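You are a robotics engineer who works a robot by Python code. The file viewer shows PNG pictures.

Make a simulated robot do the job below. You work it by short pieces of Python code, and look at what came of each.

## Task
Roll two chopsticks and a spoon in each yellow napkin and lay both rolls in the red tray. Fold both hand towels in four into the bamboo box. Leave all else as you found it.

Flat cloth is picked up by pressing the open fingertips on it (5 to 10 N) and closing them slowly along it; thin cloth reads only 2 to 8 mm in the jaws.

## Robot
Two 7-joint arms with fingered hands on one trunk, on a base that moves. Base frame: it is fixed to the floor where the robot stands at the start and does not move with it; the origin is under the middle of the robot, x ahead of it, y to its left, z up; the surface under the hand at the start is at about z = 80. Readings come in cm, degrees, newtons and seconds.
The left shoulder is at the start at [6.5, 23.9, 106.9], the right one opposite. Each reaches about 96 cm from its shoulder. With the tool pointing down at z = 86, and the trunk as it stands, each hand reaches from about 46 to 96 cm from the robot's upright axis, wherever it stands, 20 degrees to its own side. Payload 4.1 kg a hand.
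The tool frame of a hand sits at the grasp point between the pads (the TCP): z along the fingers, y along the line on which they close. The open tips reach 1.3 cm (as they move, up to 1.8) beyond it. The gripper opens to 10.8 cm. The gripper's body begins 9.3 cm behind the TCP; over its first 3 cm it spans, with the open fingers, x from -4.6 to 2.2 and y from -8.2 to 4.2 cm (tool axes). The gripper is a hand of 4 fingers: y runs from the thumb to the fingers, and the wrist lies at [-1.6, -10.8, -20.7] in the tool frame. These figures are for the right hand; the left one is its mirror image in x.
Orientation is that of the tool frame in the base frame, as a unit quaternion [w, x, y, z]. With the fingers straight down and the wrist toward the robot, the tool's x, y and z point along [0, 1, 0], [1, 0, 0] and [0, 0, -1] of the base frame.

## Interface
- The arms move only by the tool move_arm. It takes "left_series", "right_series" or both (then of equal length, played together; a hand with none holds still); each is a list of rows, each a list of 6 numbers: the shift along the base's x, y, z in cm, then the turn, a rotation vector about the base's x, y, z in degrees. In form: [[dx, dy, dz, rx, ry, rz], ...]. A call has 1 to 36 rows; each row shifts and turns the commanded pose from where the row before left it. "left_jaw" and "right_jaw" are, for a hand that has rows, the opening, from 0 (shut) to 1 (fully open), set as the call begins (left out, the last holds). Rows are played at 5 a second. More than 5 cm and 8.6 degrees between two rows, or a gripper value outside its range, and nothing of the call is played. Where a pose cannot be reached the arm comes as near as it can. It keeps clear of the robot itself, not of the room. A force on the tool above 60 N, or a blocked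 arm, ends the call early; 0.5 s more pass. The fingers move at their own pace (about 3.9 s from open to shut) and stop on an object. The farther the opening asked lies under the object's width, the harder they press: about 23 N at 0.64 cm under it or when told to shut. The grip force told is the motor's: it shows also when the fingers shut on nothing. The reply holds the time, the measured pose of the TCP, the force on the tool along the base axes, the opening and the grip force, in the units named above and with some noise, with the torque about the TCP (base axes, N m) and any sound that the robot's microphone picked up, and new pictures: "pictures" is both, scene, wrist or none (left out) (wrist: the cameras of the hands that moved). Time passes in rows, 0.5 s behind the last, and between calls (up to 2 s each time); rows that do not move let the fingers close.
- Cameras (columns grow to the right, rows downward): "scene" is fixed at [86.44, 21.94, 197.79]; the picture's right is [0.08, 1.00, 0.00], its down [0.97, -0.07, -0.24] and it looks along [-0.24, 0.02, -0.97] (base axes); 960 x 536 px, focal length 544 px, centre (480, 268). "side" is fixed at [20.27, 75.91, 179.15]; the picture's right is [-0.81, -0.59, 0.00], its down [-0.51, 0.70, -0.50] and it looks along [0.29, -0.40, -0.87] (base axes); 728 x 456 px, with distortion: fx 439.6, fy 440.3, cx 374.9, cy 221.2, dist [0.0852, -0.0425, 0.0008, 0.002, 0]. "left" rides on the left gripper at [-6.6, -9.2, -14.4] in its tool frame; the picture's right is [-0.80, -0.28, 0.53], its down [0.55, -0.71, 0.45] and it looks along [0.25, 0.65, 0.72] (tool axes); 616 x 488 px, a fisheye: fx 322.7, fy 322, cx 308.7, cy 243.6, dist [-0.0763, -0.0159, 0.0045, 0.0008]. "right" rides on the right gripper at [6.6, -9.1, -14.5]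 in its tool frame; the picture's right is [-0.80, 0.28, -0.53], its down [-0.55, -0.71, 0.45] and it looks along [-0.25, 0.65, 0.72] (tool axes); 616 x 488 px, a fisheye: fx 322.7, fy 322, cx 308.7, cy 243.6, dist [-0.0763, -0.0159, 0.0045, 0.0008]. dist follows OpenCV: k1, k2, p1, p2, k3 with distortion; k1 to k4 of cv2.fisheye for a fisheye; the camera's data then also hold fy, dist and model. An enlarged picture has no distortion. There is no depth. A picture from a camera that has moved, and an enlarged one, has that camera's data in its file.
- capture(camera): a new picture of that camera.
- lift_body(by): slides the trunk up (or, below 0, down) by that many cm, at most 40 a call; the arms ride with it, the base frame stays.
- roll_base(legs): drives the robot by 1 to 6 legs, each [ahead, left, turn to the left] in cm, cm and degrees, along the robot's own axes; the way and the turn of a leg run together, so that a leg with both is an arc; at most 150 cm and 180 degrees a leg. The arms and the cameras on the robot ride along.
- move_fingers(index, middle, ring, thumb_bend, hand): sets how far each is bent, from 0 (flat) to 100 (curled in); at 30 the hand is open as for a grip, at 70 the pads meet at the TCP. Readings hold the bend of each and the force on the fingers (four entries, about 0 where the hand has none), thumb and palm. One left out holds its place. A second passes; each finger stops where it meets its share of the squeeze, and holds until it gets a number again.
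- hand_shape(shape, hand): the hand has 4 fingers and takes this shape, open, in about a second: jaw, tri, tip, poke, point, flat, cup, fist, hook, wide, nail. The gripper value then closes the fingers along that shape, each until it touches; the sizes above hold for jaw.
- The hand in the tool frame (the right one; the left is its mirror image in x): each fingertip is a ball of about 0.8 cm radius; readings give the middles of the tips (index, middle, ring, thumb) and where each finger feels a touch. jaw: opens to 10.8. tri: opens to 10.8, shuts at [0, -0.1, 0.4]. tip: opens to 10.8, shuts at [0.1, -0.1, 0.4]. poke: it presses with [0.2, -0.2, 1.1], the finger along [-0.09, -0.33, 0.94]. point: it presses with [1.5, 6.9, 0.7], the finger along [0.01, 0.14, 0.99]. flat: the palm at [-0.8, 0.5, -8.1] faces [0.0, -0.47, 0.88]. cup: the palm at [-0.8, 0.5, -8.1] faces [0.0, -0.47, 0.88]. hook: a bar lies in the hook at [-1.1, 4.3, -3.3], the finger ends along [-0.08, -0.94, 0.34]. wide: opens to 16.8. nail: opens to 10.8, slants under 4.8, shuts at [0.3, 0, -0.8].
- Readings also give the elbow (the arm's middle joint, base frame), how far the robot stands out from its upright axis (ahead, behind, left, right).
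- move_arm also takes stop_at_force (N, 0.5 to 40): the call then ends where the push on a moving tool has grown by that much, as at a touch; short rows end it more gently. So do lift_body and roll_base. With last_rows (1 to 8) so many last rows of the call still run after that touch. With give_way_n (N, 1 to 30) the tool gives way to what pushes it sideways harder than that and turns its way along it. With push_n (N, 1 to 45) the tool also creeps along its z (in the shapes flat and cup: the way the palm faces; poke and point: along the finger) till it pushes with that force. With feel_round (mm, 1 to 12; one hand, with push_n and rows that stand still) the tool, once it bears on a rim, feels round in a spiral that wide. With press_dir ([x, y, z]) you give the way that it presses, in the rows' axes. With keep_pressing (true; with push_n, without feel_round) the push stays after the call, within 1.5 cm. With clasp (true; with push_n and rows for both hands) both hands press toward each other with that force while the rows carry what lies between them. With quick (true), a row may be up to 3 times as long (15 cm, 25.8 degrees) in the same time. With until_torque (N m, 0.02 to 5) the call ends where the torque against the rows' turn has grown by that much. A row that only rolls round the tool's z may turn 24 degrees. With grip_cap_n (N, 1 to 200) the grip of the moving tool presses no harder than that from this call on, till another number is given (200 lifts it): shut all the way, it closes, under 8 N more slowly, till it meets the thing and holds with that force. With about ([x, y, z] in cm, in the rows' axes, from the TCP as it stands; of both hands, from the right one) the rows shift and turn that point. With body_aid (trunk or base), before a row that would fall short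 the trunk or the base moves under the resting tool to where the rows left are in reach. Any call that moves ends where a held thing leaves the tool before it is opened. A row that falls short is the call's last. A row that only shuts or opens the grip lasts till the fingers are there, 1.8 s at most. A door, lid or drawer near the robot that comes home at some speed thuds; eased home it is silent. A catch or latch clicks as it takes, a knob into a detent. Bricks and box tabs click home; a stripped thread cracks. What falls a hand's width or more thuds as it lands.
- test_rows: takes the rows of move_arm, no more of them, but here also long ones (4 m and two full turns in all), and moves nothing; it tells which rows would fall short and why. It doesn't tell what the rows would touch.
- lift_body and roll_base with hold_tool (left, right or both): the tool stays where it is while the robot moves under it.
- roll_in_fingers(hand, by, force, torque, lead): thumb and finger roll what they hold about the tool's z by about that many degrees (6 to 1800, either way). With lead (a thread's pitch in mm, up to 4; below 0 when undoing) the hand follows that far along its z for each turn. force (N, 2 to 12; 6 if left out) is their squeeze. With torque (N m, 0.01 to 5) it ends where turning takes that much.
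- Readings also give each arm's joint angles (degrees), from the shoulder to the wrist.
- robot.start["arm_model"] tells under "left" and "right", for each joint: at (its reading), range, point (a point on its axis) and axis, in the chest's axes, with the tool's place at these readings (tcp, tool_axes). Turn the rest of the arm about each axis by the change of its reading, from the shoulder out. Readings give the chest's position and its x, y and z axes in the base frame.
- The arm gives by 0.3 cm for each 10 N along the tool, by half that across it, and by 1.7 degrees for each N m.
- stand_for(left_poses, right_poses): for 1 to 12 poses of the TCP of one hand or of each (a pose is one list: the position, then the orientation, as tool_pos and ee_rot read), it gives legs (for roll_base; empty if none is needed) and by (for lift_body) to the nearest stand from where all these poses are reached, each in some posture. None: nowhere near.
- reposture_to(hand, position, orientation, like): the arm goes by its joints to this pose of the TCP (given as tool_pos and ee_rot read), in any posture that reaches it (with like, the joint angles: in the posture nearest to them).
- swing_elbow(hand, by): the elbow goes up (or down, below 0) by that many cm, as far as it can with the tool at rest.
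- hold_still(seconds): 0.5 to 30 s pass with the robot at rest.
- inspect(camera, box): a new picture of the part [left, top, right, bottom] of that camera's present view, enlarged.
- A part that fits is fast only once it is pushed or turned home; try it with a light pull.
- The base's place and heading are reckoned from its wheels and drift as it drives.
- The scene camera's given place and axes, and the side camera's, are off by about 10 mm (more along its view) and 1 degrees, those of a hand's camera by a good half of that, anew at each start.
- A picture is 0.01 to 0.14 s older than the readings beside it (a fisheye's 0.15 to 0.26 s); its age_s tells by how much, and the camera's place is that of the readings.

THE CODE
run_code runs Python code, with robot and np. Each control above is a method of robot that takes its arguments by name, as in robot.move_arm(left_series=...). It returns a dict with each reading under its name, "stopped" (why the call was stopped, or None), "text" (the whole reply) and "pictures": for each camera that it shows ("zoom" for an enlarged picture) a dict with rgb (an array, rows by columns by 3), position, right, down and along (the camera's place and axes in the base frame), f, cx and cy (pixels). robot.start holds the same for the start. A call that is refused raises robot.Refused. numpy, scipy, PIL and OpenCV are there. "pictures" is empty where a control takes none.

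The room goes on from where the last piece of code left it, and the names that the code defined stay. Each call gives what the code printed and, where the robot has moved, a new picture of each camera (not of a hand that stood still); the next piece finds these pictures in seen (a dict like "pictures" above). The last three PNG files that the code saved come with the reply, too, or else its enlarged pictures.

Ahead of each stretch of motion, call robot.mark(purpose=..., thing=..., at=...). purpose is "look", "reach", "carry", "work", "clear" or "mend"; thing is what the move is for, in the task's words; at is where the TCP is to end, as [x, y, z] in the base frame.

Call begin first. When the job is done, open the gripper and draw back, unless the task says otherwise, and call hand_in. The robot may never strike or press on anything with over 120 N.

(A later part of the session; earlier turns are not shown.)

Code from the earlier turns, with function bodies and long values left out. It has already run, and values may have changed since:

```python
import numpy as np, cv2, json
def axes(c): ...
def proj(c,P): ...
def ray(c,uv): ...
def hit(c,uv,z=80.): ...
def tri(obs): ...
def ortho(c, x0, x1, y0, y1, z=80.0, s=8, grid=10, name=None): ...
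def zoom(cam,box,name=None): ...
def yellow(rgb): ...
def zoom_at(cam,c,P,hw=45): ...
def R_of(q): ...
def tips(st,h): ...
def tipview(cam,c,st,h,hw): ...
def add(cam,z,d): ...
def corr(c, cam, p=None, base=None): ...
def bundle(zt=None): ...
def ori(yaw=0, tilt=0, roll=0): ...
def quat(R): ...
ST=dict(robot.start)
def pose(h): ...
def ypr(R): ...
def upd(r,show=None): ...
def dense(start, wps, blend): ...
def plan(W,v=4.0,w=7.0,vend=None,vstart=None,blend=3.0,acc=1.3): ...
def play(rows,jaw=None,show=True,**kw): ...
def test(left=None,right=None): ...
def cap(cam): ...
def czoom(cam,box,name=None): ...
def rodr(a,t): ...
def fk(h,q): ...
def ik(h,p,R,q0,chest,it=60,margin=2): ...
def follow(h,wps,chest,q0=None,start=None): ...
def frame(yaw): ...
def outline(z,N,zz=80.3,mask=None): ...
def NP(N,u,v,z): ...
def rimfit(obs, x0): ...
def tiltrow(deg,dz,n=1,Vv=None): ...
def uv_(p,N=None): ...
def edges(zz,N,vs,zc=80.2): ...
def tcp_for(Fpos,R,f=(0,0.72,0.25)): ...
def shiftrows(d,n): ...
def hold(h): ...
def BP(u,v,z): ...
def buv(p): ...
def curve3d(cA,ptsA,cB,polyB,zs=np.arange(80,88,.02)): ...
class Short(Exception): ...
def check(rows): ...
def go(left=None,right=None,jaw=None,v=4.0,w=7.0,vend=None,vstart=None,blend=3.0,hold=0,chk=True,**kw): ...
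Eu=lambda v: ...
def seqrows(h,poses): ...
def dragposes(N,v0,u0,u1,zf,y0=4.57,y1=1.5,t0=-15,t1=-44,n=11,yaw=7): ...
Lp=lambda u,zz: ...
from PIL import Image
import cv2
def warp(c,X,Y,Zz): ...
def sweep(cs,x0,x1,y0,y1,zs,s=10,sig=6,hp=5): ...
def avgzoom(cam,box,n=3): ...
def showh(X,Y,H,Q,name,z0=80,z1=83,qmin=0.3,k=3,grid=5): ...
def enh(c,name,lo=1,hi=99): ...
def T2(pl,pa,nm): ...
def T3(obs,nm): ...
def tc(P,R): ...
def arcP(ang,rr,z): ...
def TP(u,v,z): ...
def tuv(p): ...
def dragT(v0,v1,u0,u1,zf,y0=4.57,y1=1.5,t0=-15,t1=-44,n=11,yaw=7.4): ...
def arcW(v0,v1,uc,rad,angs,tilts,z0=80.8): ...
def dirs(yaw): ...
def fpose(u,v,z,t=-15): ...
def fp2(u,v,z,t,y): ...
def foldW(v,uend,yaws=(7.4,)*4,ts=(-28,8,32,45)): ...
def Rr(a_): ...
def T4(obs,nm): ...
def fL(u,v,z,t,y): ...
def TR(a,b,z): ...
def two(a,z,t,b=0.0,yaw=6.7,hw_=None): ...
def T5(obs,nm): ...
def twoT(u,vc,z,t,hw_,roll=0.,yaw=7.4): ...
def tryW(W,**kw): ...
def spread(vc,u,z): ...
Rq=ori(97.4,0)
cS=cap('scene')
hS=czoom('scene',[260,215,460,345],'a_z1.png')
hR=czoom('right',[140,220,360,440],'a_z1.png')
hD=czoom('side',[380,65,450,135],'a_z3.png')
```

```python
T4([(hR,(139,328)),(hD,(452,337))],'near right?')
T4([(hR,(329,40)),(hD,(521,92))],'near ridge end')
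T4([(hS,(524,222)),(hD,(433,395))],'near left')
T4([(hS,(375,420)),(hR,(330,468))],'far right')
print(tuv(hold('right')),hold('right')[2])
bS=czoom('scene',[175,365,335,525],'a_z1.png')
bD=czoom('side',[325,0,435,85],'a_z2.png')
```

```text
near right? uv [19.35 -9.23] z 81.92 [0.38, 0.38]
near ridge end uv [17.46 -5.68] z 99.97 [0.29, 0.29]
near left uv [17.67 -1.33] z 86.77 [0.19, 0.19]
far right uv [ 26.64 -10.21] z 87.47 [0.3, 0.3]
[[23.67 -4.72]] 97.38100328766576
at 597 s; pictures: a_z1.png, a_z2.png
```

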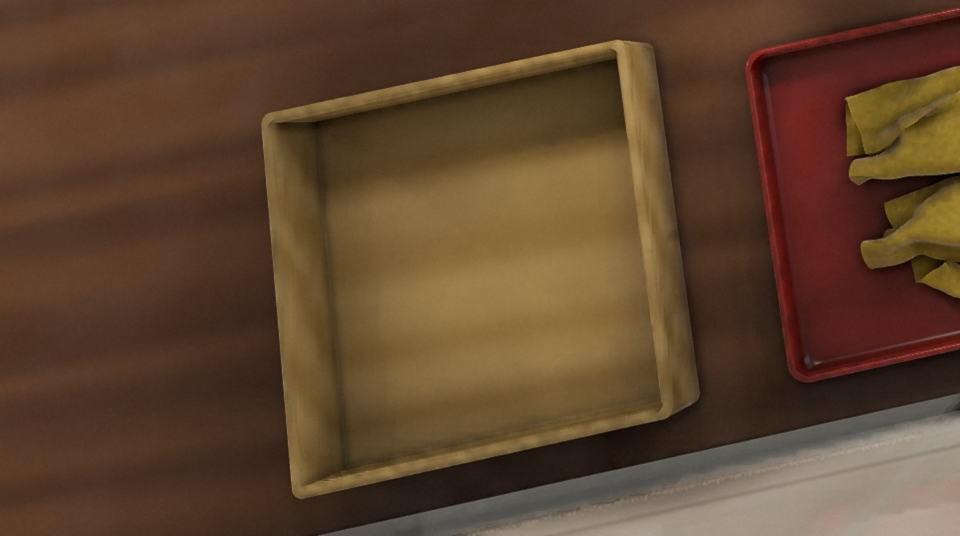

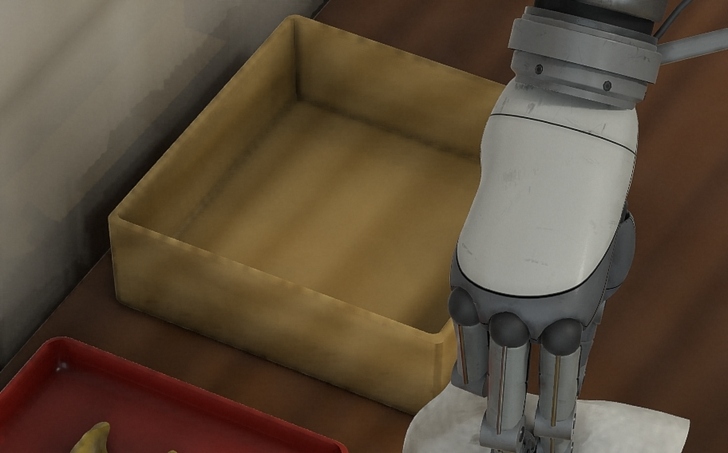

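```python
nl=T3([(bS,(615,49)),(bD,(437,333))],'near left in'); fl=T3([(bS,(661,408)),(bD,(119,213))],'far left in'); fr=T3([(bS,(301,486)),(bD,(295,21))],'far right in')
T3([(bS,(344,470)),(bD,(299,98))],'far right floor')
K=np.array([hit(bS,p,85.9)[0] for p in[(615,49),(661,408),(301,486),(270,124)]]); print(K.round(2))
BC=K.mean(0); BC[2]=0; d1=(K[1]-K[0]+K[2]-K[3])/2; d2=(K[0]-K[3]+K[1]-K[2])/2
byaw=np.degrees(np.arctan2(d1[1],d1[0])); print(BC,np.linalg.norm(d1),np.linalg.norm(d2),byaw,np.degrees(np.arctan2(-d2[0],d2[1])))
print('wall foot',hit(bS,(900,410),80),hit(bS,(480,530),80), hit(bS,(900,435),80))
```

```text
near left in [ 79.89 -14.97  86.19] [0.07, 0.07]
far left in [100.39 -12.31  86.35] [0.11, 0.11]
far right in [103.07 -33.02  85.85] [0.06, 0.06]
far right floor [103.14 -33.25  80.35] [0.13, 0.13]
[[ 79.91 -15.01  85.9 ]
 [100.51 -12.36  85.9 ]
 [103.09 -32.95  85.9 ]
 [ 82.7  -35.6   85.9 ]]
[ 91.5525 -23.98     0.    ] 20.665612137074483 20.764328185616797 7.367458480084229 7.429623519176835
wall foot [[102.51   0.31  80.  ]] [[107.28 -25.05  80.  ]] [[103.93   0.25  80.  ]]
at 597 s; pictures: none, as the robot has not moved
```

```python
ub,vb=dirs(7.4)
def BX(a,b,z): return BC+ub*a+vb*b+np.array([0,0,z])
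def bpose(a,b,z,t,yaw=7.4): R=ori(yaw,t); return (tc(BX(a,b,z),R),R)
wr=[(np.array([76,-13,101.5]),ori(50,-10)),bpose(-3,0,100.5,-28,yaw=15),bpose(3.0,0,95.0,-38)]
robot.mark(purpose='carry',thing='white hand towel (into the bamboo box)',at=[float(x) for x in wr[-1][0]])
r=go(right=wr,v=2.6,w=5.5,vstart=0.6,vend=0.4,blend=5)
print(ST['right_joint angles'])
hR=czoom('right',[100,200,380,480],'a_z1.png')
hD=czoom('side',[325,0,435,85],'a_z2.png')
hS=czoom('scene',[175,375,335,525],'a_z3.png')
```

```text
t 602.2 right [94.62, -23.5, 95.5] ypr [  7.4 -38.1   0.2] F [-2.3, -1.5, 1.6] w 0.58 g 16.9 ff [0.0, 0.0, 0.1, 0.1, 0.0, 0.0]
[44.6, 45.4, -48.5, 55.2, -27.5, -0.2, 89.6]
at 602 s; pictures: scene, right, side, a_z1.png, a_z2.png, a_z3.png
```

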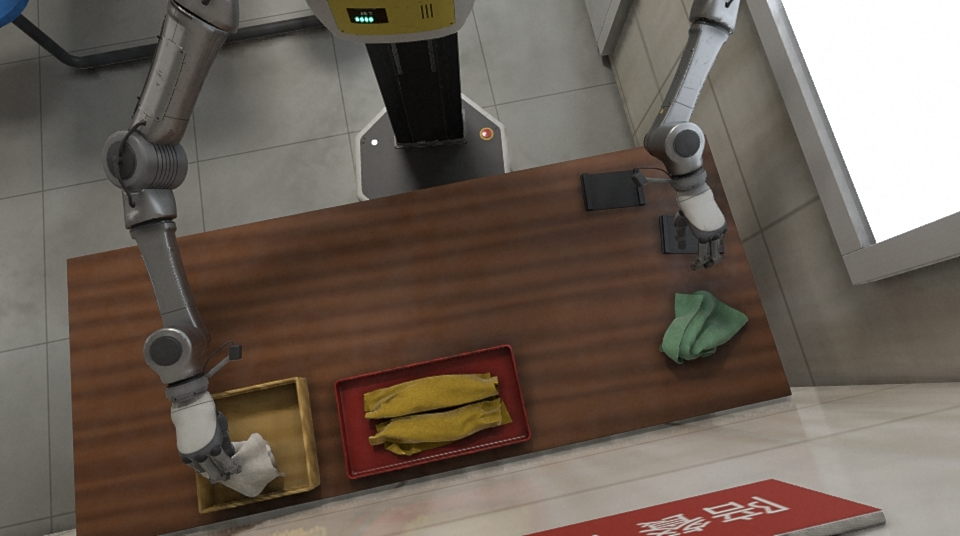

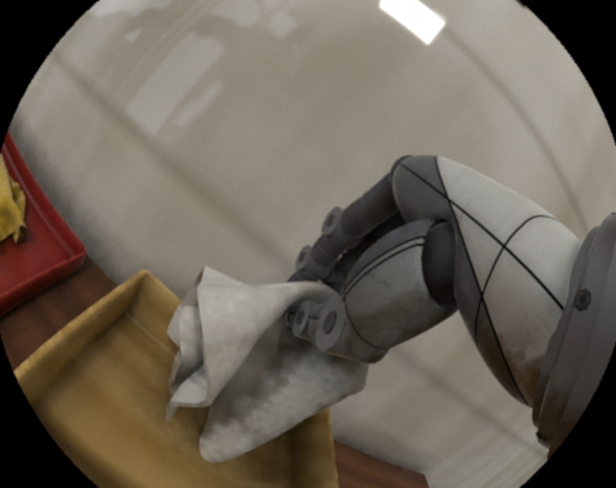

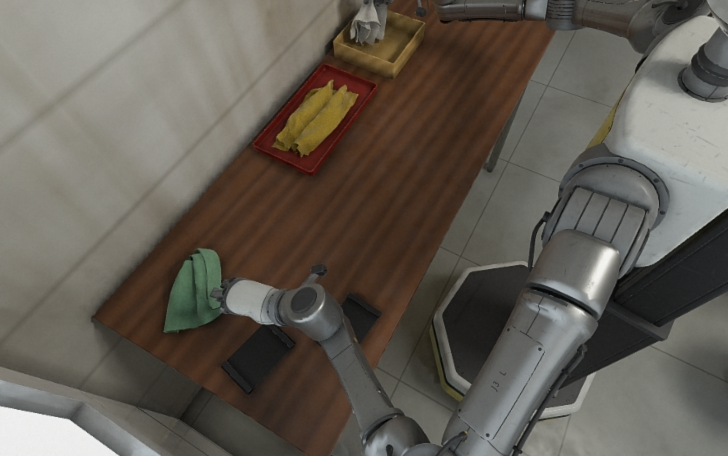

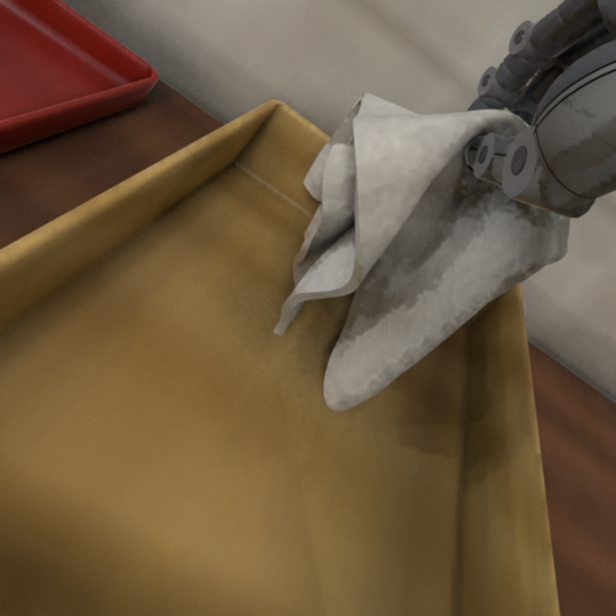

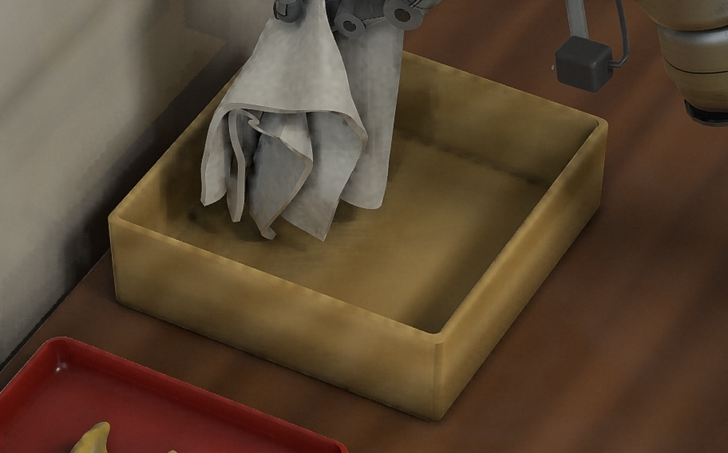

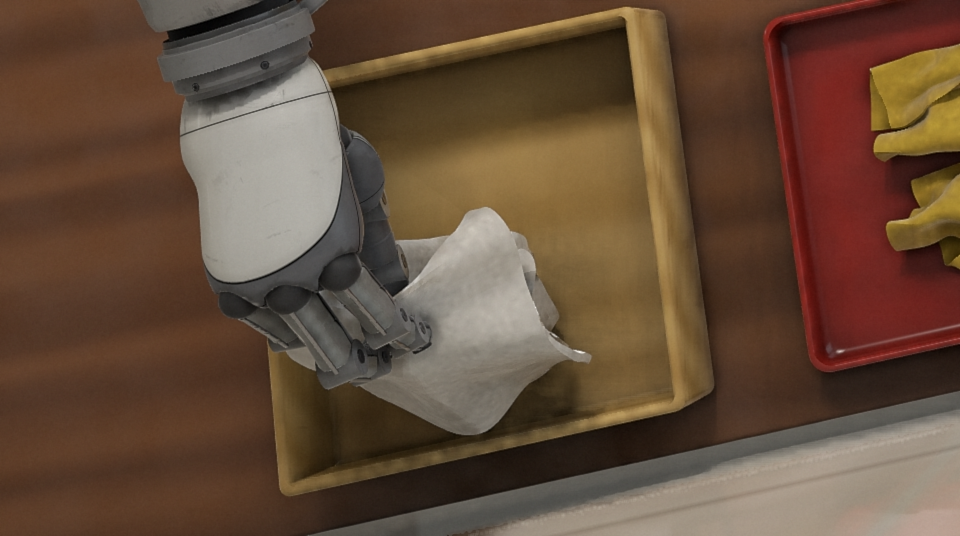

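```python
def T6(obs,nm):
    P,err=tri(obs); q=P-BC; print(nm,'a,b,z',np.round([q@ub,q@vb,P[2]],2),err); return P
T6([(hR,(278,333)),(hD,(325,240))],'outer near corner')
T6([(hR,(335,408)),(hD,(368,208))],'near fold corner')
T6([(hD,(207,203)),(hS,(590,357))],'outer far corner')
T6([(hD,(207,203)),(hR,(305,183))],'outer far corner')
T6([(hD,(366,135)),(hS,(485,209)),(hR,(357,280))],'bell near')
T6([(hD,(290,109)),(hR,(356,130))],'bell top?')
T6([(hD,(272,238)),(hR,(295,280))],'inner near corner?')
q=hold('right')-BC; print(q@ub,q@vb,hold('right')[2])
hD2=czoom('side',[345,0,400,50],'a_z2.png'); hR2=czoom('right',[150,250,260,430],'a_z1.png')
```

```text
outer near corner a,b,z [ 1.33  2.   82.04] [0.05, 0.05]
near fold corner a,b,z [ 0.57 -2.27 81.43] [0.15, 0.15]
outer far corner a,b,z [ 7.23  5.79 84.94] [0.15, 0.15]
outer far corner a,b,z [ 7.15  5.63 84.89] [0.02, 0.02]
bell near a,b,z [-1.59  2.27 89.8 ] [0.43, 0.75, 0.51]
bell top? a,b,z [ 1.57  5.27 92.68] [0.12, 0.12]
inner near corner? a,b,z [ 4.67  2.59 81.39] [0.1, 0.1]
3.0389845725933693 0.03052732488314337 94.94030111025401
at 602 s; pictures: a_z2.png, a_z1.png
```

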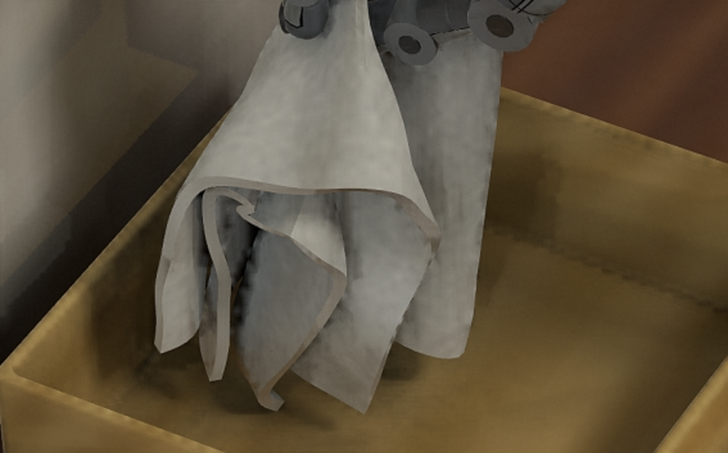

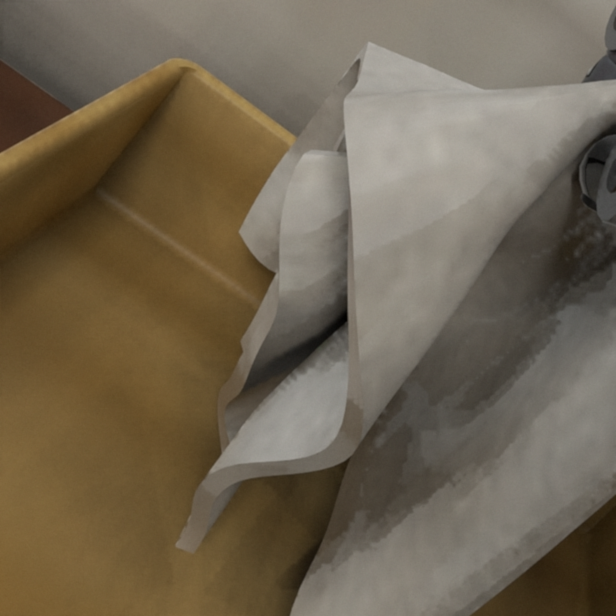

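```python
gL=avgzoom('left',[320,260,430,370],3); Image.fromarray(gL['rgb'].astype(np.uint8)).save('a_z1.png')
gL2=avgzoom('left',[290,180,470,360],3); Image.fromarray(gL2['rgb'].astype(np.uint8)).save('a_z2.png')
chest=np.array(ST['chest position'])
# reach study for a two-hand grip on the middle line
def pairC(c,z,yaw,d=5.0,roll=13,toe=12,tilt=0):
    v_=dirs(yaw)[1]; c=np.array([c[0],c[1],z])
    return (c+v_*d,ori(yaw-toe,tilt,-roll)),(c-v_*d,ori(yaw+toe,tilt,roll))
for yaw in(-83,-60,-40):
    for c in((64.4,-1.3),(62,12)):
        try: print(yaw,c,robot.stand_for(left_poses=[list(pairC(c,81.8,yaw)[0][0])+list(np.roll(pairC(c,81.8,yaw)[0][1].as_quat(),1))],right_poses=[list(pairC(c,81.8,yaw)[1][0])+list(np.roll(pairC(c,81.8,yaw)[1][1].as_quat(),1))])['text'][:200])
        except Exception as e: print(e)
```

```text
-83 (64.4, -1.3) legs: [[15.0, 0.0, 0.0]]
by: -10.0
-83 (62, 12) legs: [[0.0, 0.0, -15.0]]
by: -10.0
-60 (64.4, -1.3) legs: [[7.5, -7.5, 0.0]]
by: 0.0
-60 (62, 12) legs: []
by: -10.0
-40 (64.4, -1.3) legs: []
by: -10.0
-40 (62, 12) legs: []
by: 0.0
at 602 s; pictures: scene, side, a_z1.png, a_z2.png
```

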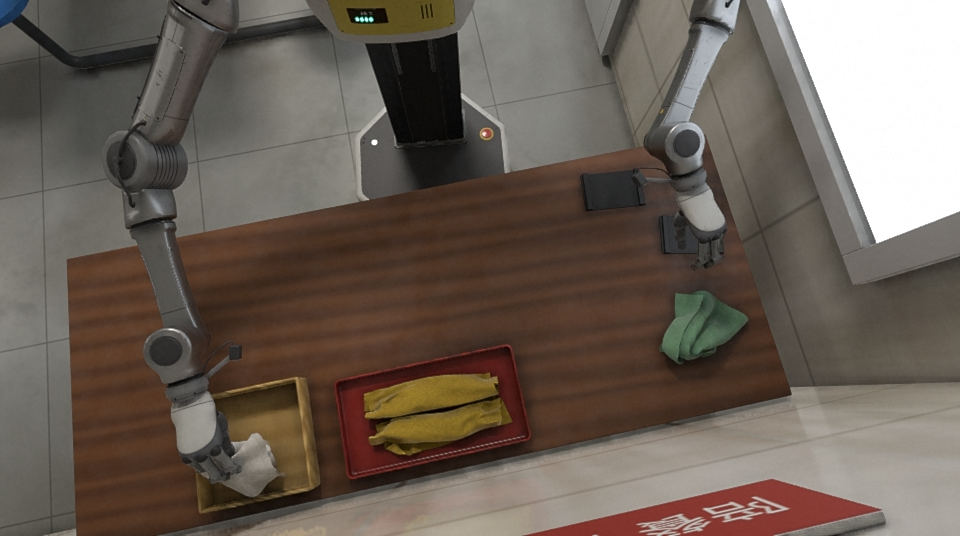

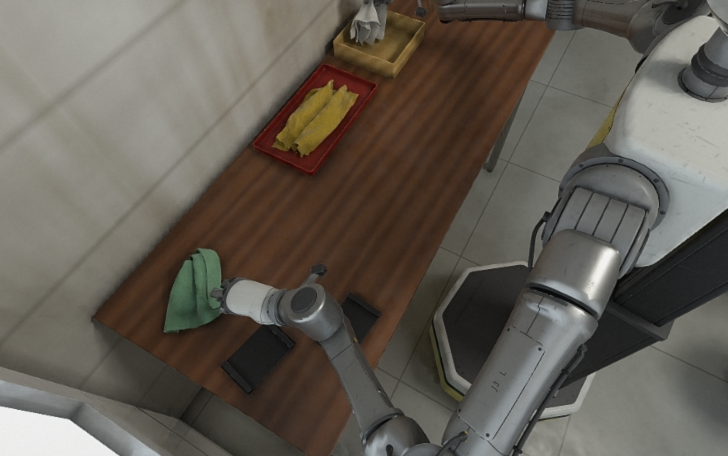

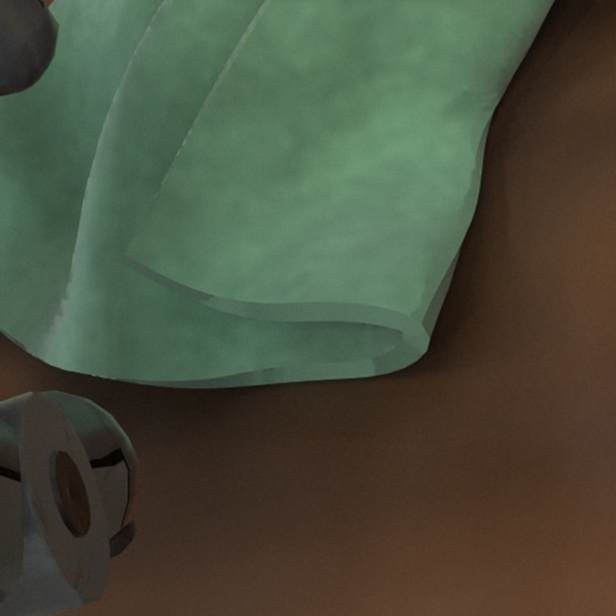

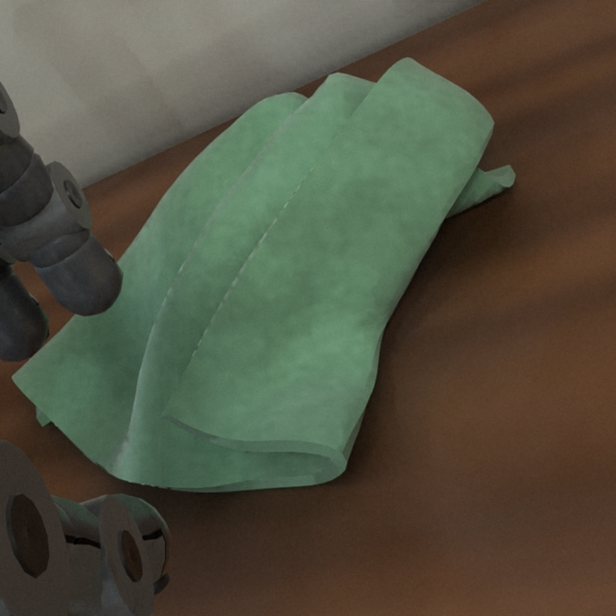

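```python
def testW(W,off=(0,0,0),lab=''):
    off=np.array(off,float); a={}
    for i,h in enumerate(('left','right')):
        a[h+'_series']=seqrows(h,[(w[i][0]+off,w[i][1]) for w in W])
    t=robot.test_rows(**a)['text']; L=[l for l in t.split('\n') if 'short' in l]
    print(lab,'OK' if not L else ' | '.join(l[:230] for l in L)); return not L
def twoF(c,yaw,s,z,t,hw_=11.95,roll=0.):
    u_,v_=dirs(yaw); m=np.array([c[0],c[1],z])+u_*s
    Rl_=ori(yaw,t,-roll); Rr_=ori(yaw,t,roll)
    return (tc(m+v_*hw_,Rl_),Rl_),(tc(m-v_*hw_,Rr_),Rr_)
def pairB(a,z,t,d=5.0,roll=13,toe=12):
    Rl_=ori(7.4-toe,t,-roll); Rr_=ori(7.4+toe,t,roll)
    return (tc(BX(a,d,z),Rl_),Rl_),(tc(BX(a,-d,z),Rr_),Rr_)
cur=np.array(ST['robot x, y, heading'][:2])
for B,dz in(((8,-12),0),((8,-12),12)):
  off=np.r_[cur-np.array(B),-dz]
  for fy,c in((7.4,TP(24,-12,0)),(7.4,TP(24,-25,0)),(30,TP(24,-12,0)),(30,TP(24,-25,0)),(45,TP(22,-15,0))):
    F=[twoF(c,fy,5,112,-30,roll=10),twoF(c,fy,-6.5,108,-22,roll=10),twoF(c,fy,10,92.8,-8,roll=3),twoF(c,fy,-4.5,83.2,-45),twoF(c,fy,-10,88,-35)]
    py=fy-90
    mid=(pairC(c,92,(fy+py)/2,d=9,roll=8,toe=5))
    Pp=[mid,pairC(c,86,py),pairC(c,81.8,py),pairC(c,100,py),pairC((c+BC)/2,102,(py+7.4)/2,tilt=-10),pairB(6,95,-25),pairB(-3.5,85.5,-20)]
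    testW(F+Pp,off,'B%s dz%d fy%g v%s:'%(B,dz,fy,tuv(c)[0]))
```

```text
B(8, -12) dz0 fy7.4 v[ 24. -12.]: left hand would fall short: row 2 (row 2: the arm would meet the robot's body; short by 0.9 cm and 1.0 degrees; another posture of the arm reaches the last pose; with body_aid the robot looks for a place from which the rows are in | right hand would fall short: row 7, 9 (row 7: joint 6, 7 at its end (1 is at the shoulder); short by 0.5 cm and 3.0 degrees; another posture of the arm reaches the last pose; with body_aid the robot looks for a place from which th
B(8, -12) dz0 fy7.4 v[ 24. -25.]: OK
B(8, -12) dz0 fy30 v[ 24. -12.]: left hand would fall short: row 2, 3 (row 2: the arm would meet the robot's body; short by 4.9 cm and 4.0 degrees; another posture of the arm reaches the last pose; with body_aid the robot looks for a place from which the rows are
B(8, -12) dz0 fy30 v[ 24. -25.]: left hand would fall short: row 2, 3, 5 (row 2: the arm would meet the robot's body; short by 9.8 cm and 6.0 degrees; another posture of the arm reaches the last pose; with body_aid the robot looks for a place from which the rows 
B(8, -12) dz0 fy45 v[ 22. -15.]: left hand would fall short: row 1, 2, 3, 5 (row 1: the arm would meet the robot's body; short by 2.6 cm and 1.0 degrees; another posture of the arm reaches the last pose; with body_aid the robot looks for a place from which the ro
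B(8, -12) dz12 fy7.4 v[ 24. -12.]: left hand would fall short: row 11 (row 11: the arm is stretched; short by 0.8 cm and 2.0 degrees; another posture of the arm reaches the last pose; with body_aid the robot looks for a place from which the rows are in reach) | right hand would fall short: row 9, 11 (row 9: joint 6, 7 at its end (1 is at the shoulder); short by 3.5 cm and 1.0 degrees; another posture of the arm reaches the last pose; with body_aid the robot looks for a place from which t
B(8, -12) dz12 fy7.4 v[ 24. -25.]: left hand would fall short: row 8, 11 (row 8: the arm is stretched; short by 3.7 cm and 0.0 degrees; another posture of the arm reaches the last pose; with body_aid the robot looks for a place from which the rows are in reach) | right hand would fall short: row 11 (row 11: the arm is stretched; short by 0.5 cm and 1.0 degrees; another posture of the arm reaches the last pose; with body_aid the robot looks for a place from which the rows are in reach)
B(8, -12) dz12 fy30 v[ 24. -12.]: left hand would fall short: row 11 (row 11: the arm is stretched; short by 1.0 cm and 2.0 degrees; another posture of the arm reaches the last pose; with body_aid the robot looks for a place from which the rows are in reach) | right hand would fall short: row 11 (row 11: the arm is stretched; short by 0.8 cm and 1.0 degrees; another posture of the arm reaches the last pose; with body_aid the robot looks for a place from which the rows are in reach)
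B(8, -12) dz12 fy30 v[ 24. -25.]: left hand would fall short: row 2, 11 (row 2: the arm would meet the robot's body; short by 1.3 cm and 1.0 degrees; another posture of the arm reaches the last pose; with body_aid the robot looks for a place from which the rows ar | right hand would fall short: row 11 (row 11: the arm is stretched; short by 0.7 cm and 1.0 degrees; another posture of the arm reaches the last pose; with body_aid the robot looks for a place from which the rows are in reach)
B(8, -12) dz12 fy45 v[ 22. -15.]: left hand would fall short: row 2, 3, 11 (row 2: the arm would meet the robot's body; short by 5.7 cm and 4.0 degrees; another posture of the arm reaches the last pose; with body_aid the robot looks for a place from which the rows | right hand would fall short: row 11 (row 11: the arm is stretched; short by 0.9 cm and 1.0 degrees; another posture of the arm reaches the last pose; with body_aid the robot looks for a place from which the rows are in reach)
at 602 s; pictures: scene, side
```

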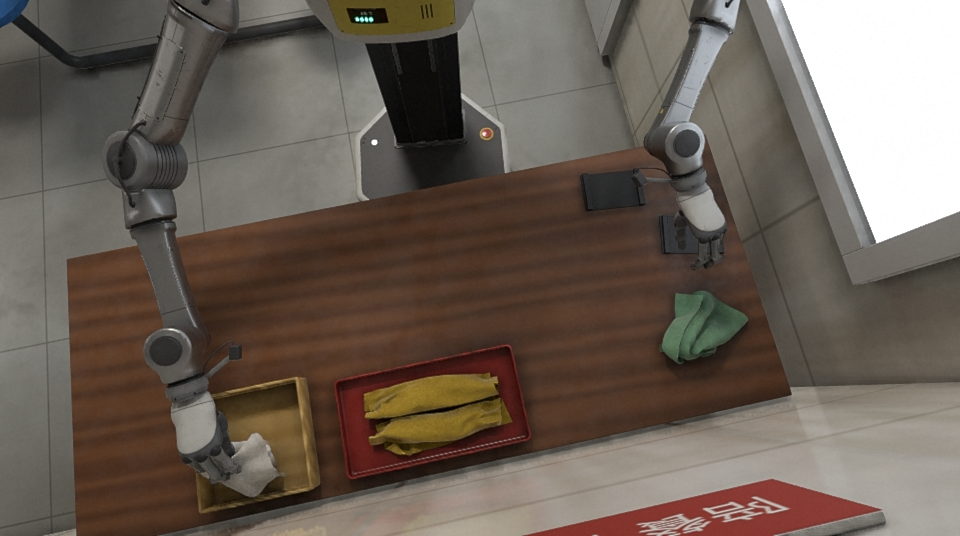

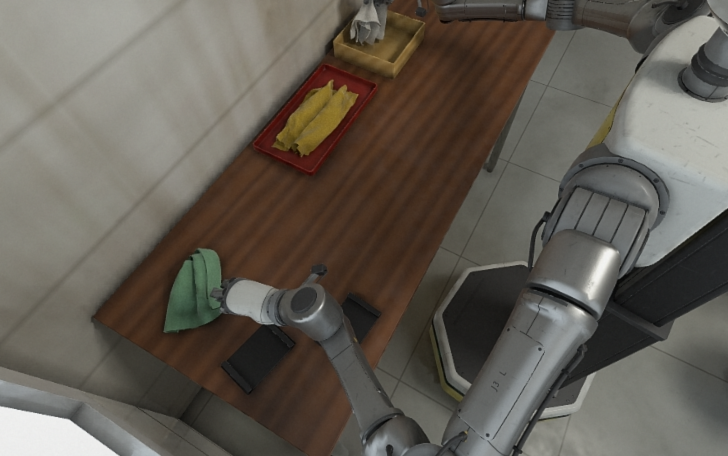

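```python
import re
def testW(W,off=(0,0,0),lab=''):
    off=np.array(off,float); a={}
    for i,h in enumerate(('left','right')):
        a[h+'_series']=seqrows(h,[(w[i][0]+off,w[i][1]) for w in W])
    t=robot.test_rows(**a)['text']; L=[l for l in t.split('\n') if 'short' in l]
    print(lab,'OK' if not L else ' | '.join(re.sub(r' hand would fall short| degrees;.*','',l) for l in L)); return not L
def chain(B,dz,fy,uc,vc_,sgn):
    off=np.r_[cur-np.array(B),-dz]; c=TP(uc,vc_,0)
    F=[twoF(c,fy,5,112,-30,roll=10),twoF(c,fy,-6.5,108,-22,roll=10),twoF(c,fy,10,92.8,-8,roll=3),twoF(c,fy,-4.5,83.2,-45),twoF(c,fy,-10,88,-35)]
    py=fy+90*sgn
    Pp=[pairC(c,92,(fy+py)/2,d=9,roll=8,toe=5),pairC(c,86,py),pairC(c,81.8,py),pairC(c,97,py),pairC((c*2+BC)/3,101,(py+7.4)/2,tilt=-10),pairB(6,95,-25),pairB(-3.5,85.5,-20)]
    return testW(F+Pp,off,'B%s dz%d fy%g u%g v%g s%d:'%(B,dz,fy,uc,vc_,sgn))
for B in((6,-14),(7,-14),(6,-20)):
    for fy,vc_,sg in((7.4,-25,-1),(12,-25,-1),(7.4,-32,-1),(7.4,-15,1),(-5,-18,1),(-10,-25,1),(-10,-12,1)):
        chain(B,0,fy,22.5,vc_,sg)
```

```text
B(6, -14) dz0 fy7.4 u22.5 v-25 s-1: OK
B(6, -14) dz0 fy12 u22.5 v-25 s-1: OK
B(6, -14) dz0 fy7.4 u22.5 v-32 s-1: OK
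B(6, -14) dz0 fy7.4 u22.5 v-15 s1: left: row 6, 7, 8, 9, 10 (row 6: the arm would meet the robot's body; short by 1.0 cm and 7.0
B(6, -14) dz0 fy-5 u22.5 v-18 s1: left: row 7, 8, 9, 10 (row 7: the arm would meet the robot's body; short by 8.8 cm and 38.0 | right: row 2 (row 2: the arm would meet the robot's body; short by 1.1 cm and 1.0
B(6, -14) dz0 fy-10 u22.5 v-25 s1: left: row 7, 8, 9, 10 (row 7: the arm would meet the robot's body; short by 8.3 cm and 36.0 | right: row 2 (row 2: the arm would meet the robot's body; short by 3.1 cm and 2.0
B(6, -14) dz0 fy-10 u22.5 v-12 s1: left: row 7, 8, 9, 10 (row 7: joint 6, 7 at its end (1 is at the shoulder); short by 1.9 cm and 8.0
B(7, -14) dz0 fy7.4 u22.5 v-25 s-1: right: row 9 (row 9: joint 6, 7 at its end (1 is at the shoulder); short by 3.9 cm and 1.0
B(7, -14) dz0 fy12 u22.5 v-25 s-1: OK
B(7, -14) dz0 fy7.4 u22.5 v-32 s-1: OK
B(7, -14) dz0 fy7.4 u22.5 v-15 s1: left: row 6, 7, 8, 9, 10, 11 (row 6: the arm would meet the robot's body; short by 1.1 cm and 7.0
B(7, -14) dz0 fy-5 u22.5 v-18 s1: left: row 7, 8, 9, 10 (row 7: the arm would meet the robot's body; short by 8.8 cm and 39.0 | right: row 2 (row 2: the arm would meet the robot's body; short by 2.4 cm and 2.0
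B(7, -14) dz0 fy-10 u22.5 v-25 s1: left: row 7, 8, 9, 10 (row 7: the arm would meet the robot's body; short by 8.8 cm and 39.0 | right: row 2 (row 2: the arm would meet the robot's body; short by 4.4 cm and 3.0
B(7, -14) dz0 fy-10 u22.5 v-12 s1: left: row 2, 7, 8, 9, 10 (row 2: joint 3, 4 at its end (1 is at the shoulder); short by 0.5 cm and 0.0
B(6, -20) dz0 fy7.4 u22.5 v-25 s-1: right: row 9 (row 9: joint 6, 7 at its end (1 is at the shoulder); short by 5.8 cm and 0.0
B(6, -20) dz0 fy12 u22.5 v-25 s-1: OK
B(6, -20) dz0 fy7.4 u22.5 v-32 s-1: OK
B(6, -20) dz0 fy7.4 u22.5 v-15 s1: left: row 2, 6, 7, 8, 9, 10 (row 2: the arm would meet the robot's body; short by 2.4 cm and 2.0 | right: row 8 (row 8: the arm is stretched; short by 3.0 cm and 0.0
B(6, -20) dz0 fy-5 u22.5 v-18 s1: left: row 7, 8, 9, 10 (row 7: the arm would meet the robot's body; short by 5.4 cm and 23.0
B(6, -20) dz0 fy-10 u22.5 v-25 s1: left: row 7, 8, 9, 10 (row 7: the arm would meet the robot's body; short by 5.9 cm and 26.0
B(6, -20) dz0 fy-10 u22.5 v-12 s1: left: row 7, 9, 10 (row 7: the arm would meet the robot's body; short by 0.3 cm and 1.0
at 602 s; pictures: scene, side
```

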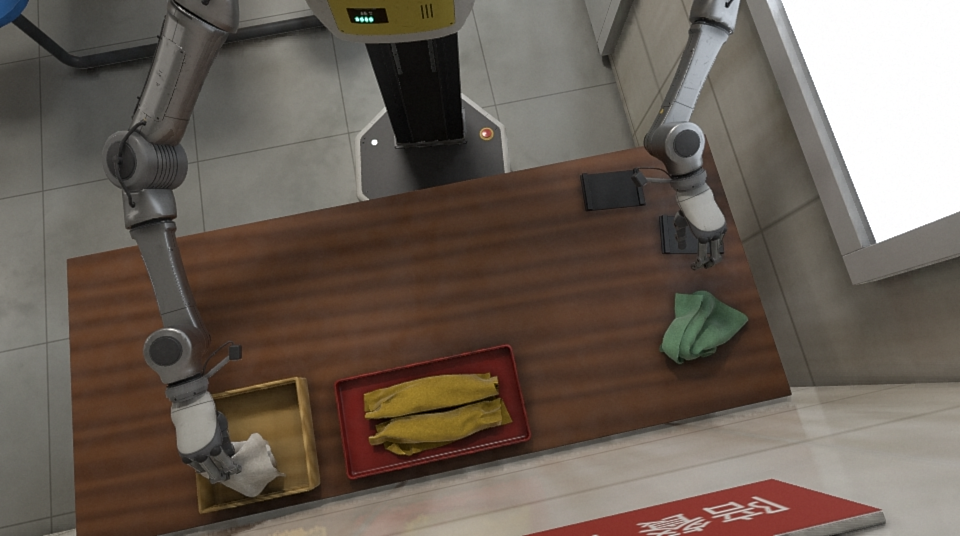

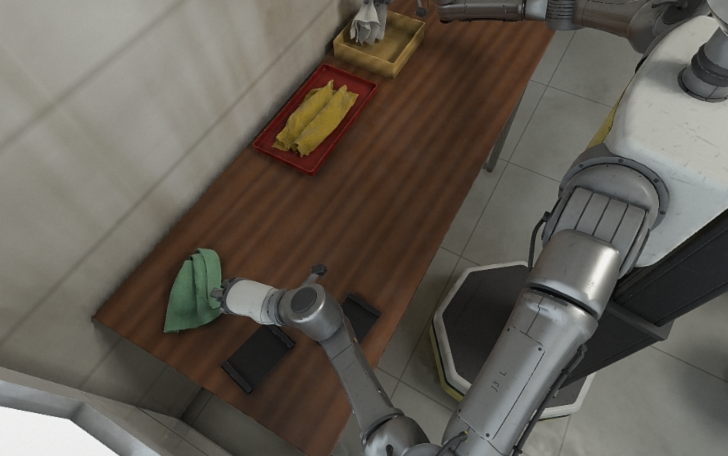

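```python
Rp=ori(7.4,-38); Rlr=ori(25,0,-70)
wr=[(tc(BX(-2,2,104),Rp),Rp),(tc(np.array([68,3.5,112.]),Rp),Rp)]
wl=[(np.array([63,52,98.]),ori(20,-15,-25)),(np.array([67.5,22,103.]),Rlr)]
robot.mark(purpose='mend',thing='white hand towel (drooped; spread it again)',at=[68,3.5,112])
r=go(left=wl,right=wr,jaw={'left':0.38},v=3.2,w=6,vstart=0.7,vend=0.5,blend=6)
r=upd(robot.roll_base(legs=[[0.5,-25.7,0]]),['left','right'])
print(ST['robot x, y, heading'],ST['left_joint angles'],ST['right_joint angles'])
```

```text
t 607.4 left [67.54, 21.94, 103.01] ypr [ 25.   -0.1 -69.7] F [-1.5, -4.7, 2.8] w 4.09 g 0.1 ff [0.0, 0.0, 0.0, 0.0, 0.1, 0.1]
t 607.4 right [68.04, 3.47, 112.63] ypr [  7.6 -37.6  -0.4] F [-1.1, -0.3, 0.5] w 0.58 g 16.0 ff [0.1, 0.1, 0.0, 0.0, 0.0, 0.1]
t 610.2 left [68.19, -2.93, 102.96] ypr [ 24.9  -0.  -69.8] F [-0.6, -3.3, 2.5] w 4.09 g 0.1 ff [0.1, 0.0, 0.1, 0.0, 0.0, 0.1]
t 610.2 right [68.65, -21.44, 112.63] ypr [  7.4 -37.6  -0.3] F [-2.6, -1.7, 0.7] w 0.58 g 16.2 ff [0.0, 0.1, 0.1, 0.1, 0.0, 0.0]
[6.66, -12.94, -0.3] [16.6, 36.6, -35.8, 127.4, 4.0, -52.4, 121.5] [69.0, 56.8, -82.5, 135.4, -2.9, -79.6, 92.7]
at 611 s; pictures: scene, right, left, side
```

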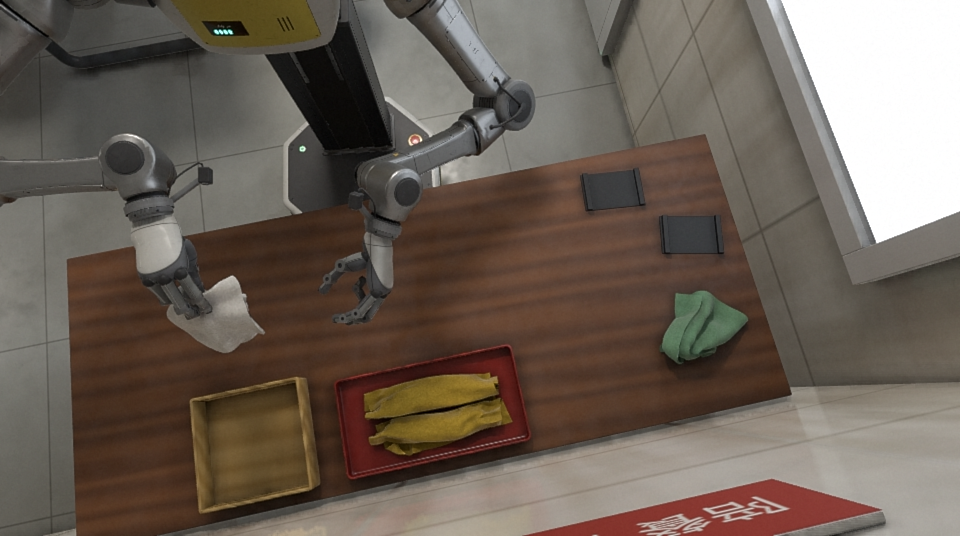

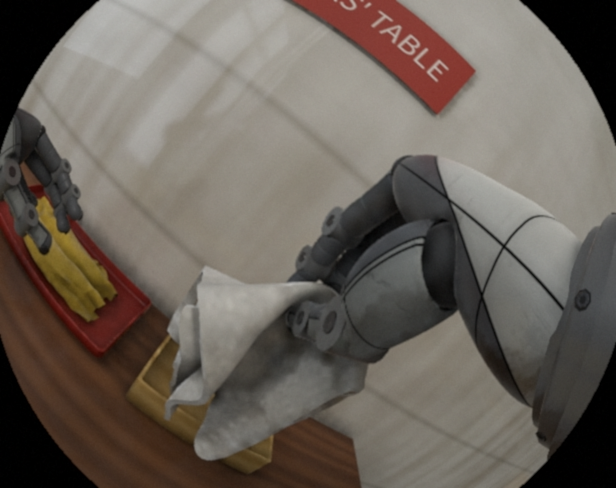

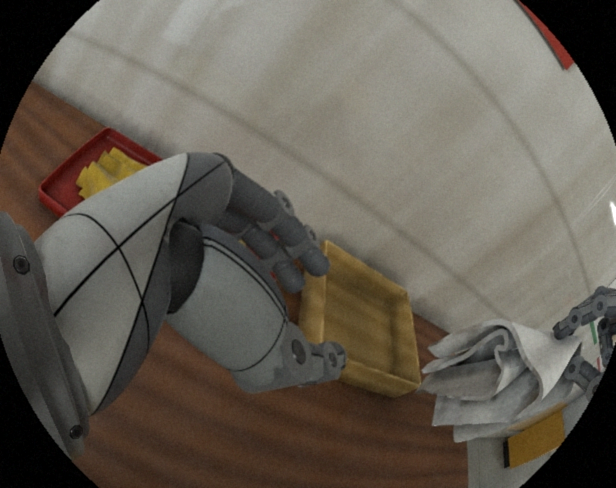

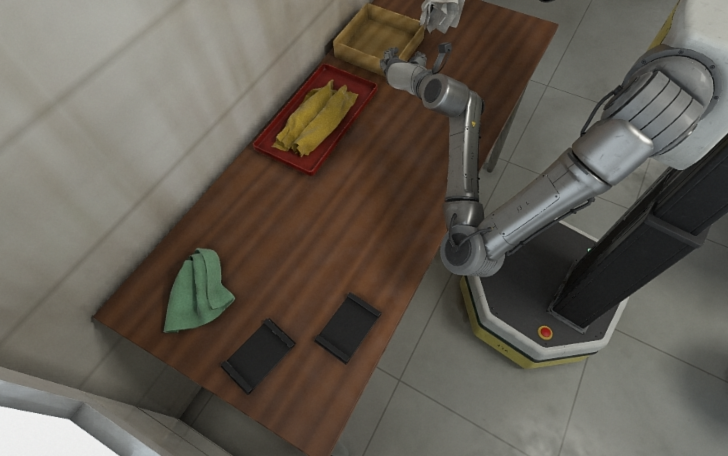

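```python
hL=czoom('left',[410,305,560,455],'a_z1.png')
hS=czoom('scene',[160,240,390,370],None)
im=hS['rgb'].copy()
for h in('left','right'):
    for t in tips(ST,h):
        q=proj(hS,t[None])[0]; cv2.circle(im,(int(q[0]),int(q[1])),3,(255,0,0),-1)
Image.fromarray(im).save('a_z2.png')
hD=czoom('side',[375,0,475,80],None)
im=hD['rgb'].copy()
for h in('left',):
    for t in tips(ST,h):
        q=proj(hD,t[None])[0]; cv2.circle(im,(int(q[0]),int(q[1])),3,(255,0,0),-1)
Image.fromarray(im).save('a_z3.png')
```

```text
at 613 s; pictures: a_z1.png, a_z2.png, a_z3.png
```

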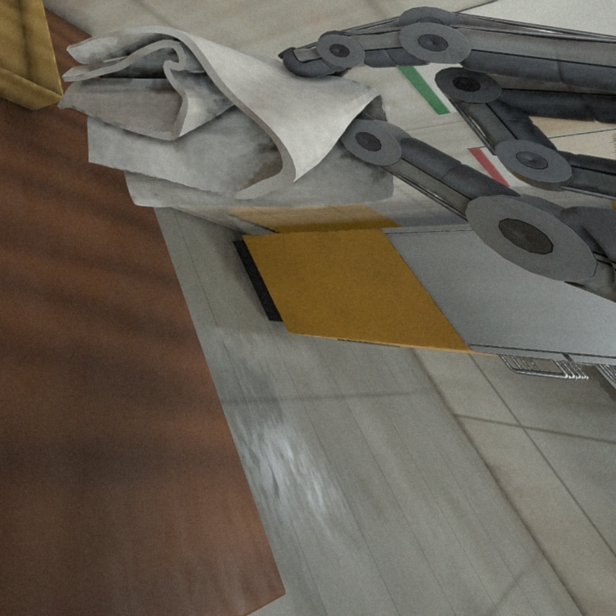

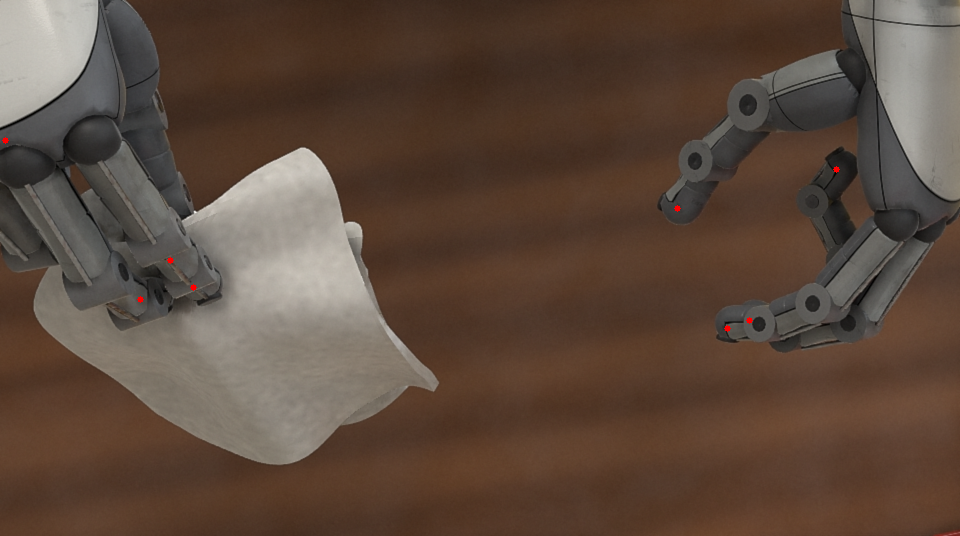

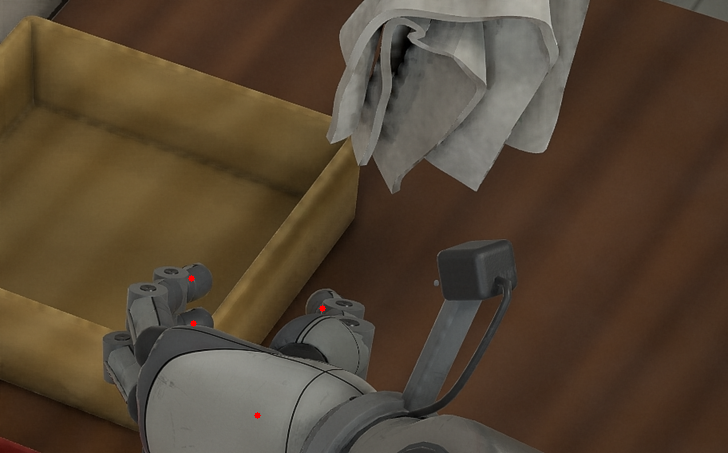

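```python
hL2=czoom('left',[412,315,492,395],'a_z1.png')
hD2=czoom('side',[410,0,470,42],'a_z2.png')
hS2=czoom('scene',[215,300,275,360],'a_z3.png')
OF=T3([(hL,(68,48)),(hD,(332,142)),(hS,(436,388))],'outer far')
T3([(hL,(64,77)),(hD,(362,163))],'inner far')
T3([(hL,(60,106)),(hD,(394,192))],'inner near')
T3([(hL,(90,162)),(hD,(476,190))],'outer near')
print(curve3d(hD,[(333,120),(338,95),(348,68),(358,48),(372,25)],hL,[(68,48),(100,38),(140,30),(175,33),(205,55),(235,95)],zs=np.arange(95,115,.05)).round(2))
```

```text
outer far [ 72.37 -15.18 102.09] [0.18, 0.25, 0.17]
inner far [ 70.85 -15.93 100.99] [0.01, 0.01]
inner near [ 69.21 -16.41  99.89] [0.03, 0.03]
outer near [ 65.98 -18.12 100.4 ] [0.09, 0.09]
[[ 7.1970e+01 -1.4820e+01  1.0345e+02  2.6000e-01]
 [ 7.1860e+01 -1.4860e+01  1.0475e+02  1.1000e-01]
 [ 7.1410e+01 -1.4750e+01  1.0635e+02  1.0000e-01]
 [ 7.0820e+01 -1.4440e+01  1.0775e+02  2.2000e-01]
 [ 7.0410e+01 -1.4740e+01  1.0885e+02  1.4000e-01]]
at 613 s; pictures: a_z1.png, a_z2.png, a_z3.png
```

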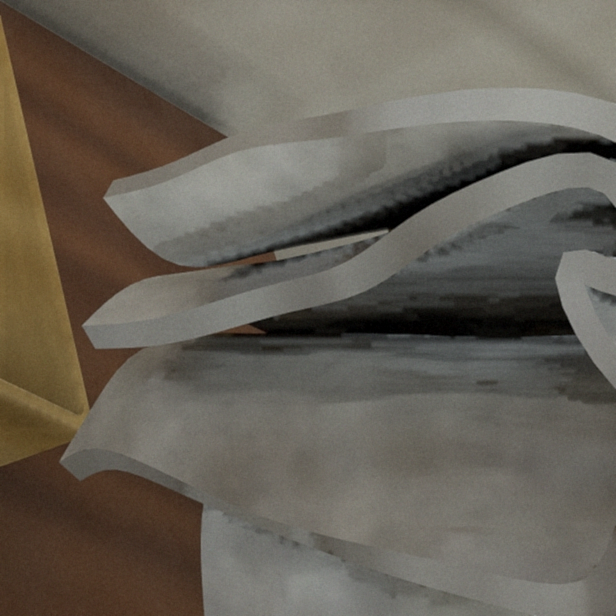

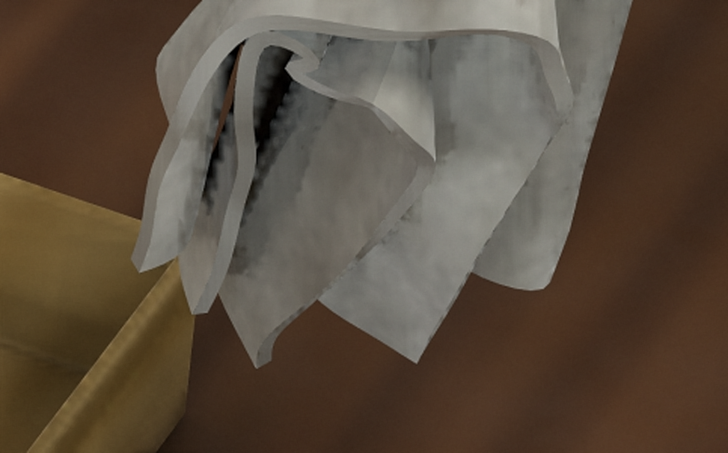

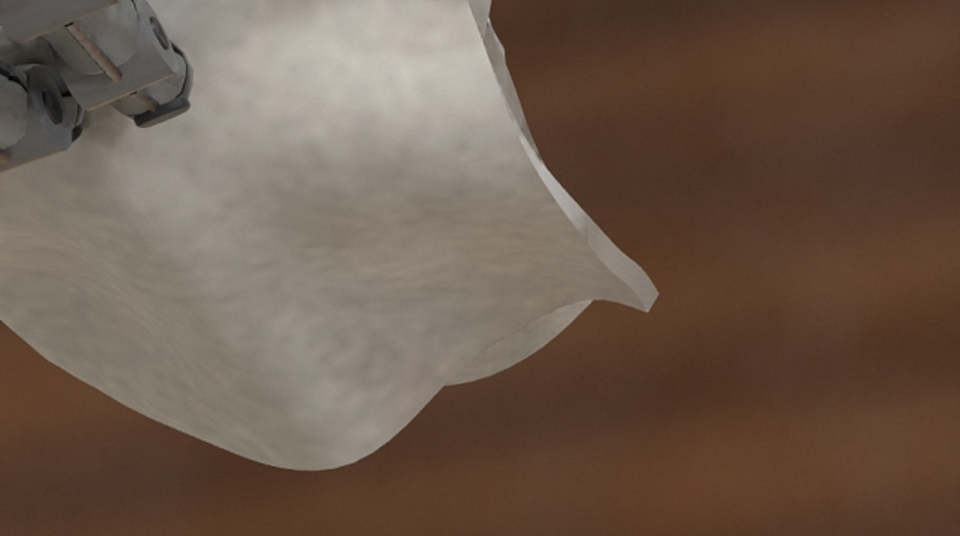

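```python
Rg=ori(12,0,-80); th=(0.2,-2.25,0.35)
wl=[(tcp_for(np.array([69.9,-11.5,103.7]),Rg,th),Rg),(tcp_for(np.array([70.6,-13.9,103.6]),Rg,th),Rg)]
robot.mark(purpose='mend',thing='white hand towel (take a corner again)',at=[float(x) for x in wl[-1][0]])
r=go(left=wl,jaw=0.25,v=1.8,vend=0.5,blend=1.5)
print(tips(ST,'left').round(2))
hL2=czoom('left',[280,250,420,390],'a_z1.png')
hR2=czoom('right',[130,270,250,390],'a_z2.png')
hS2=czoom('scene',[230,290,310,360],'a_z3.png')
```

```text
t 614.5 left [72.69, -13.16, 103.5] ypr [ 12.    0.  -79.6] F [-2.1, -5.6, 1.3] w 2.78 g 0.0 ff [0.1, 0.1, 0.1, 0.0, 0.1, 0.1]
[[ 74.99 -13.23 104.06]
 [ 74.67 -12.82 102.17]
 [ 70.27  -7.26 102.12]
 [ 70.55 -13.92 103.64]]
at 615 s; pictures: scene, left, side, a_z1.png, a_z2.png, a_z3.png
```

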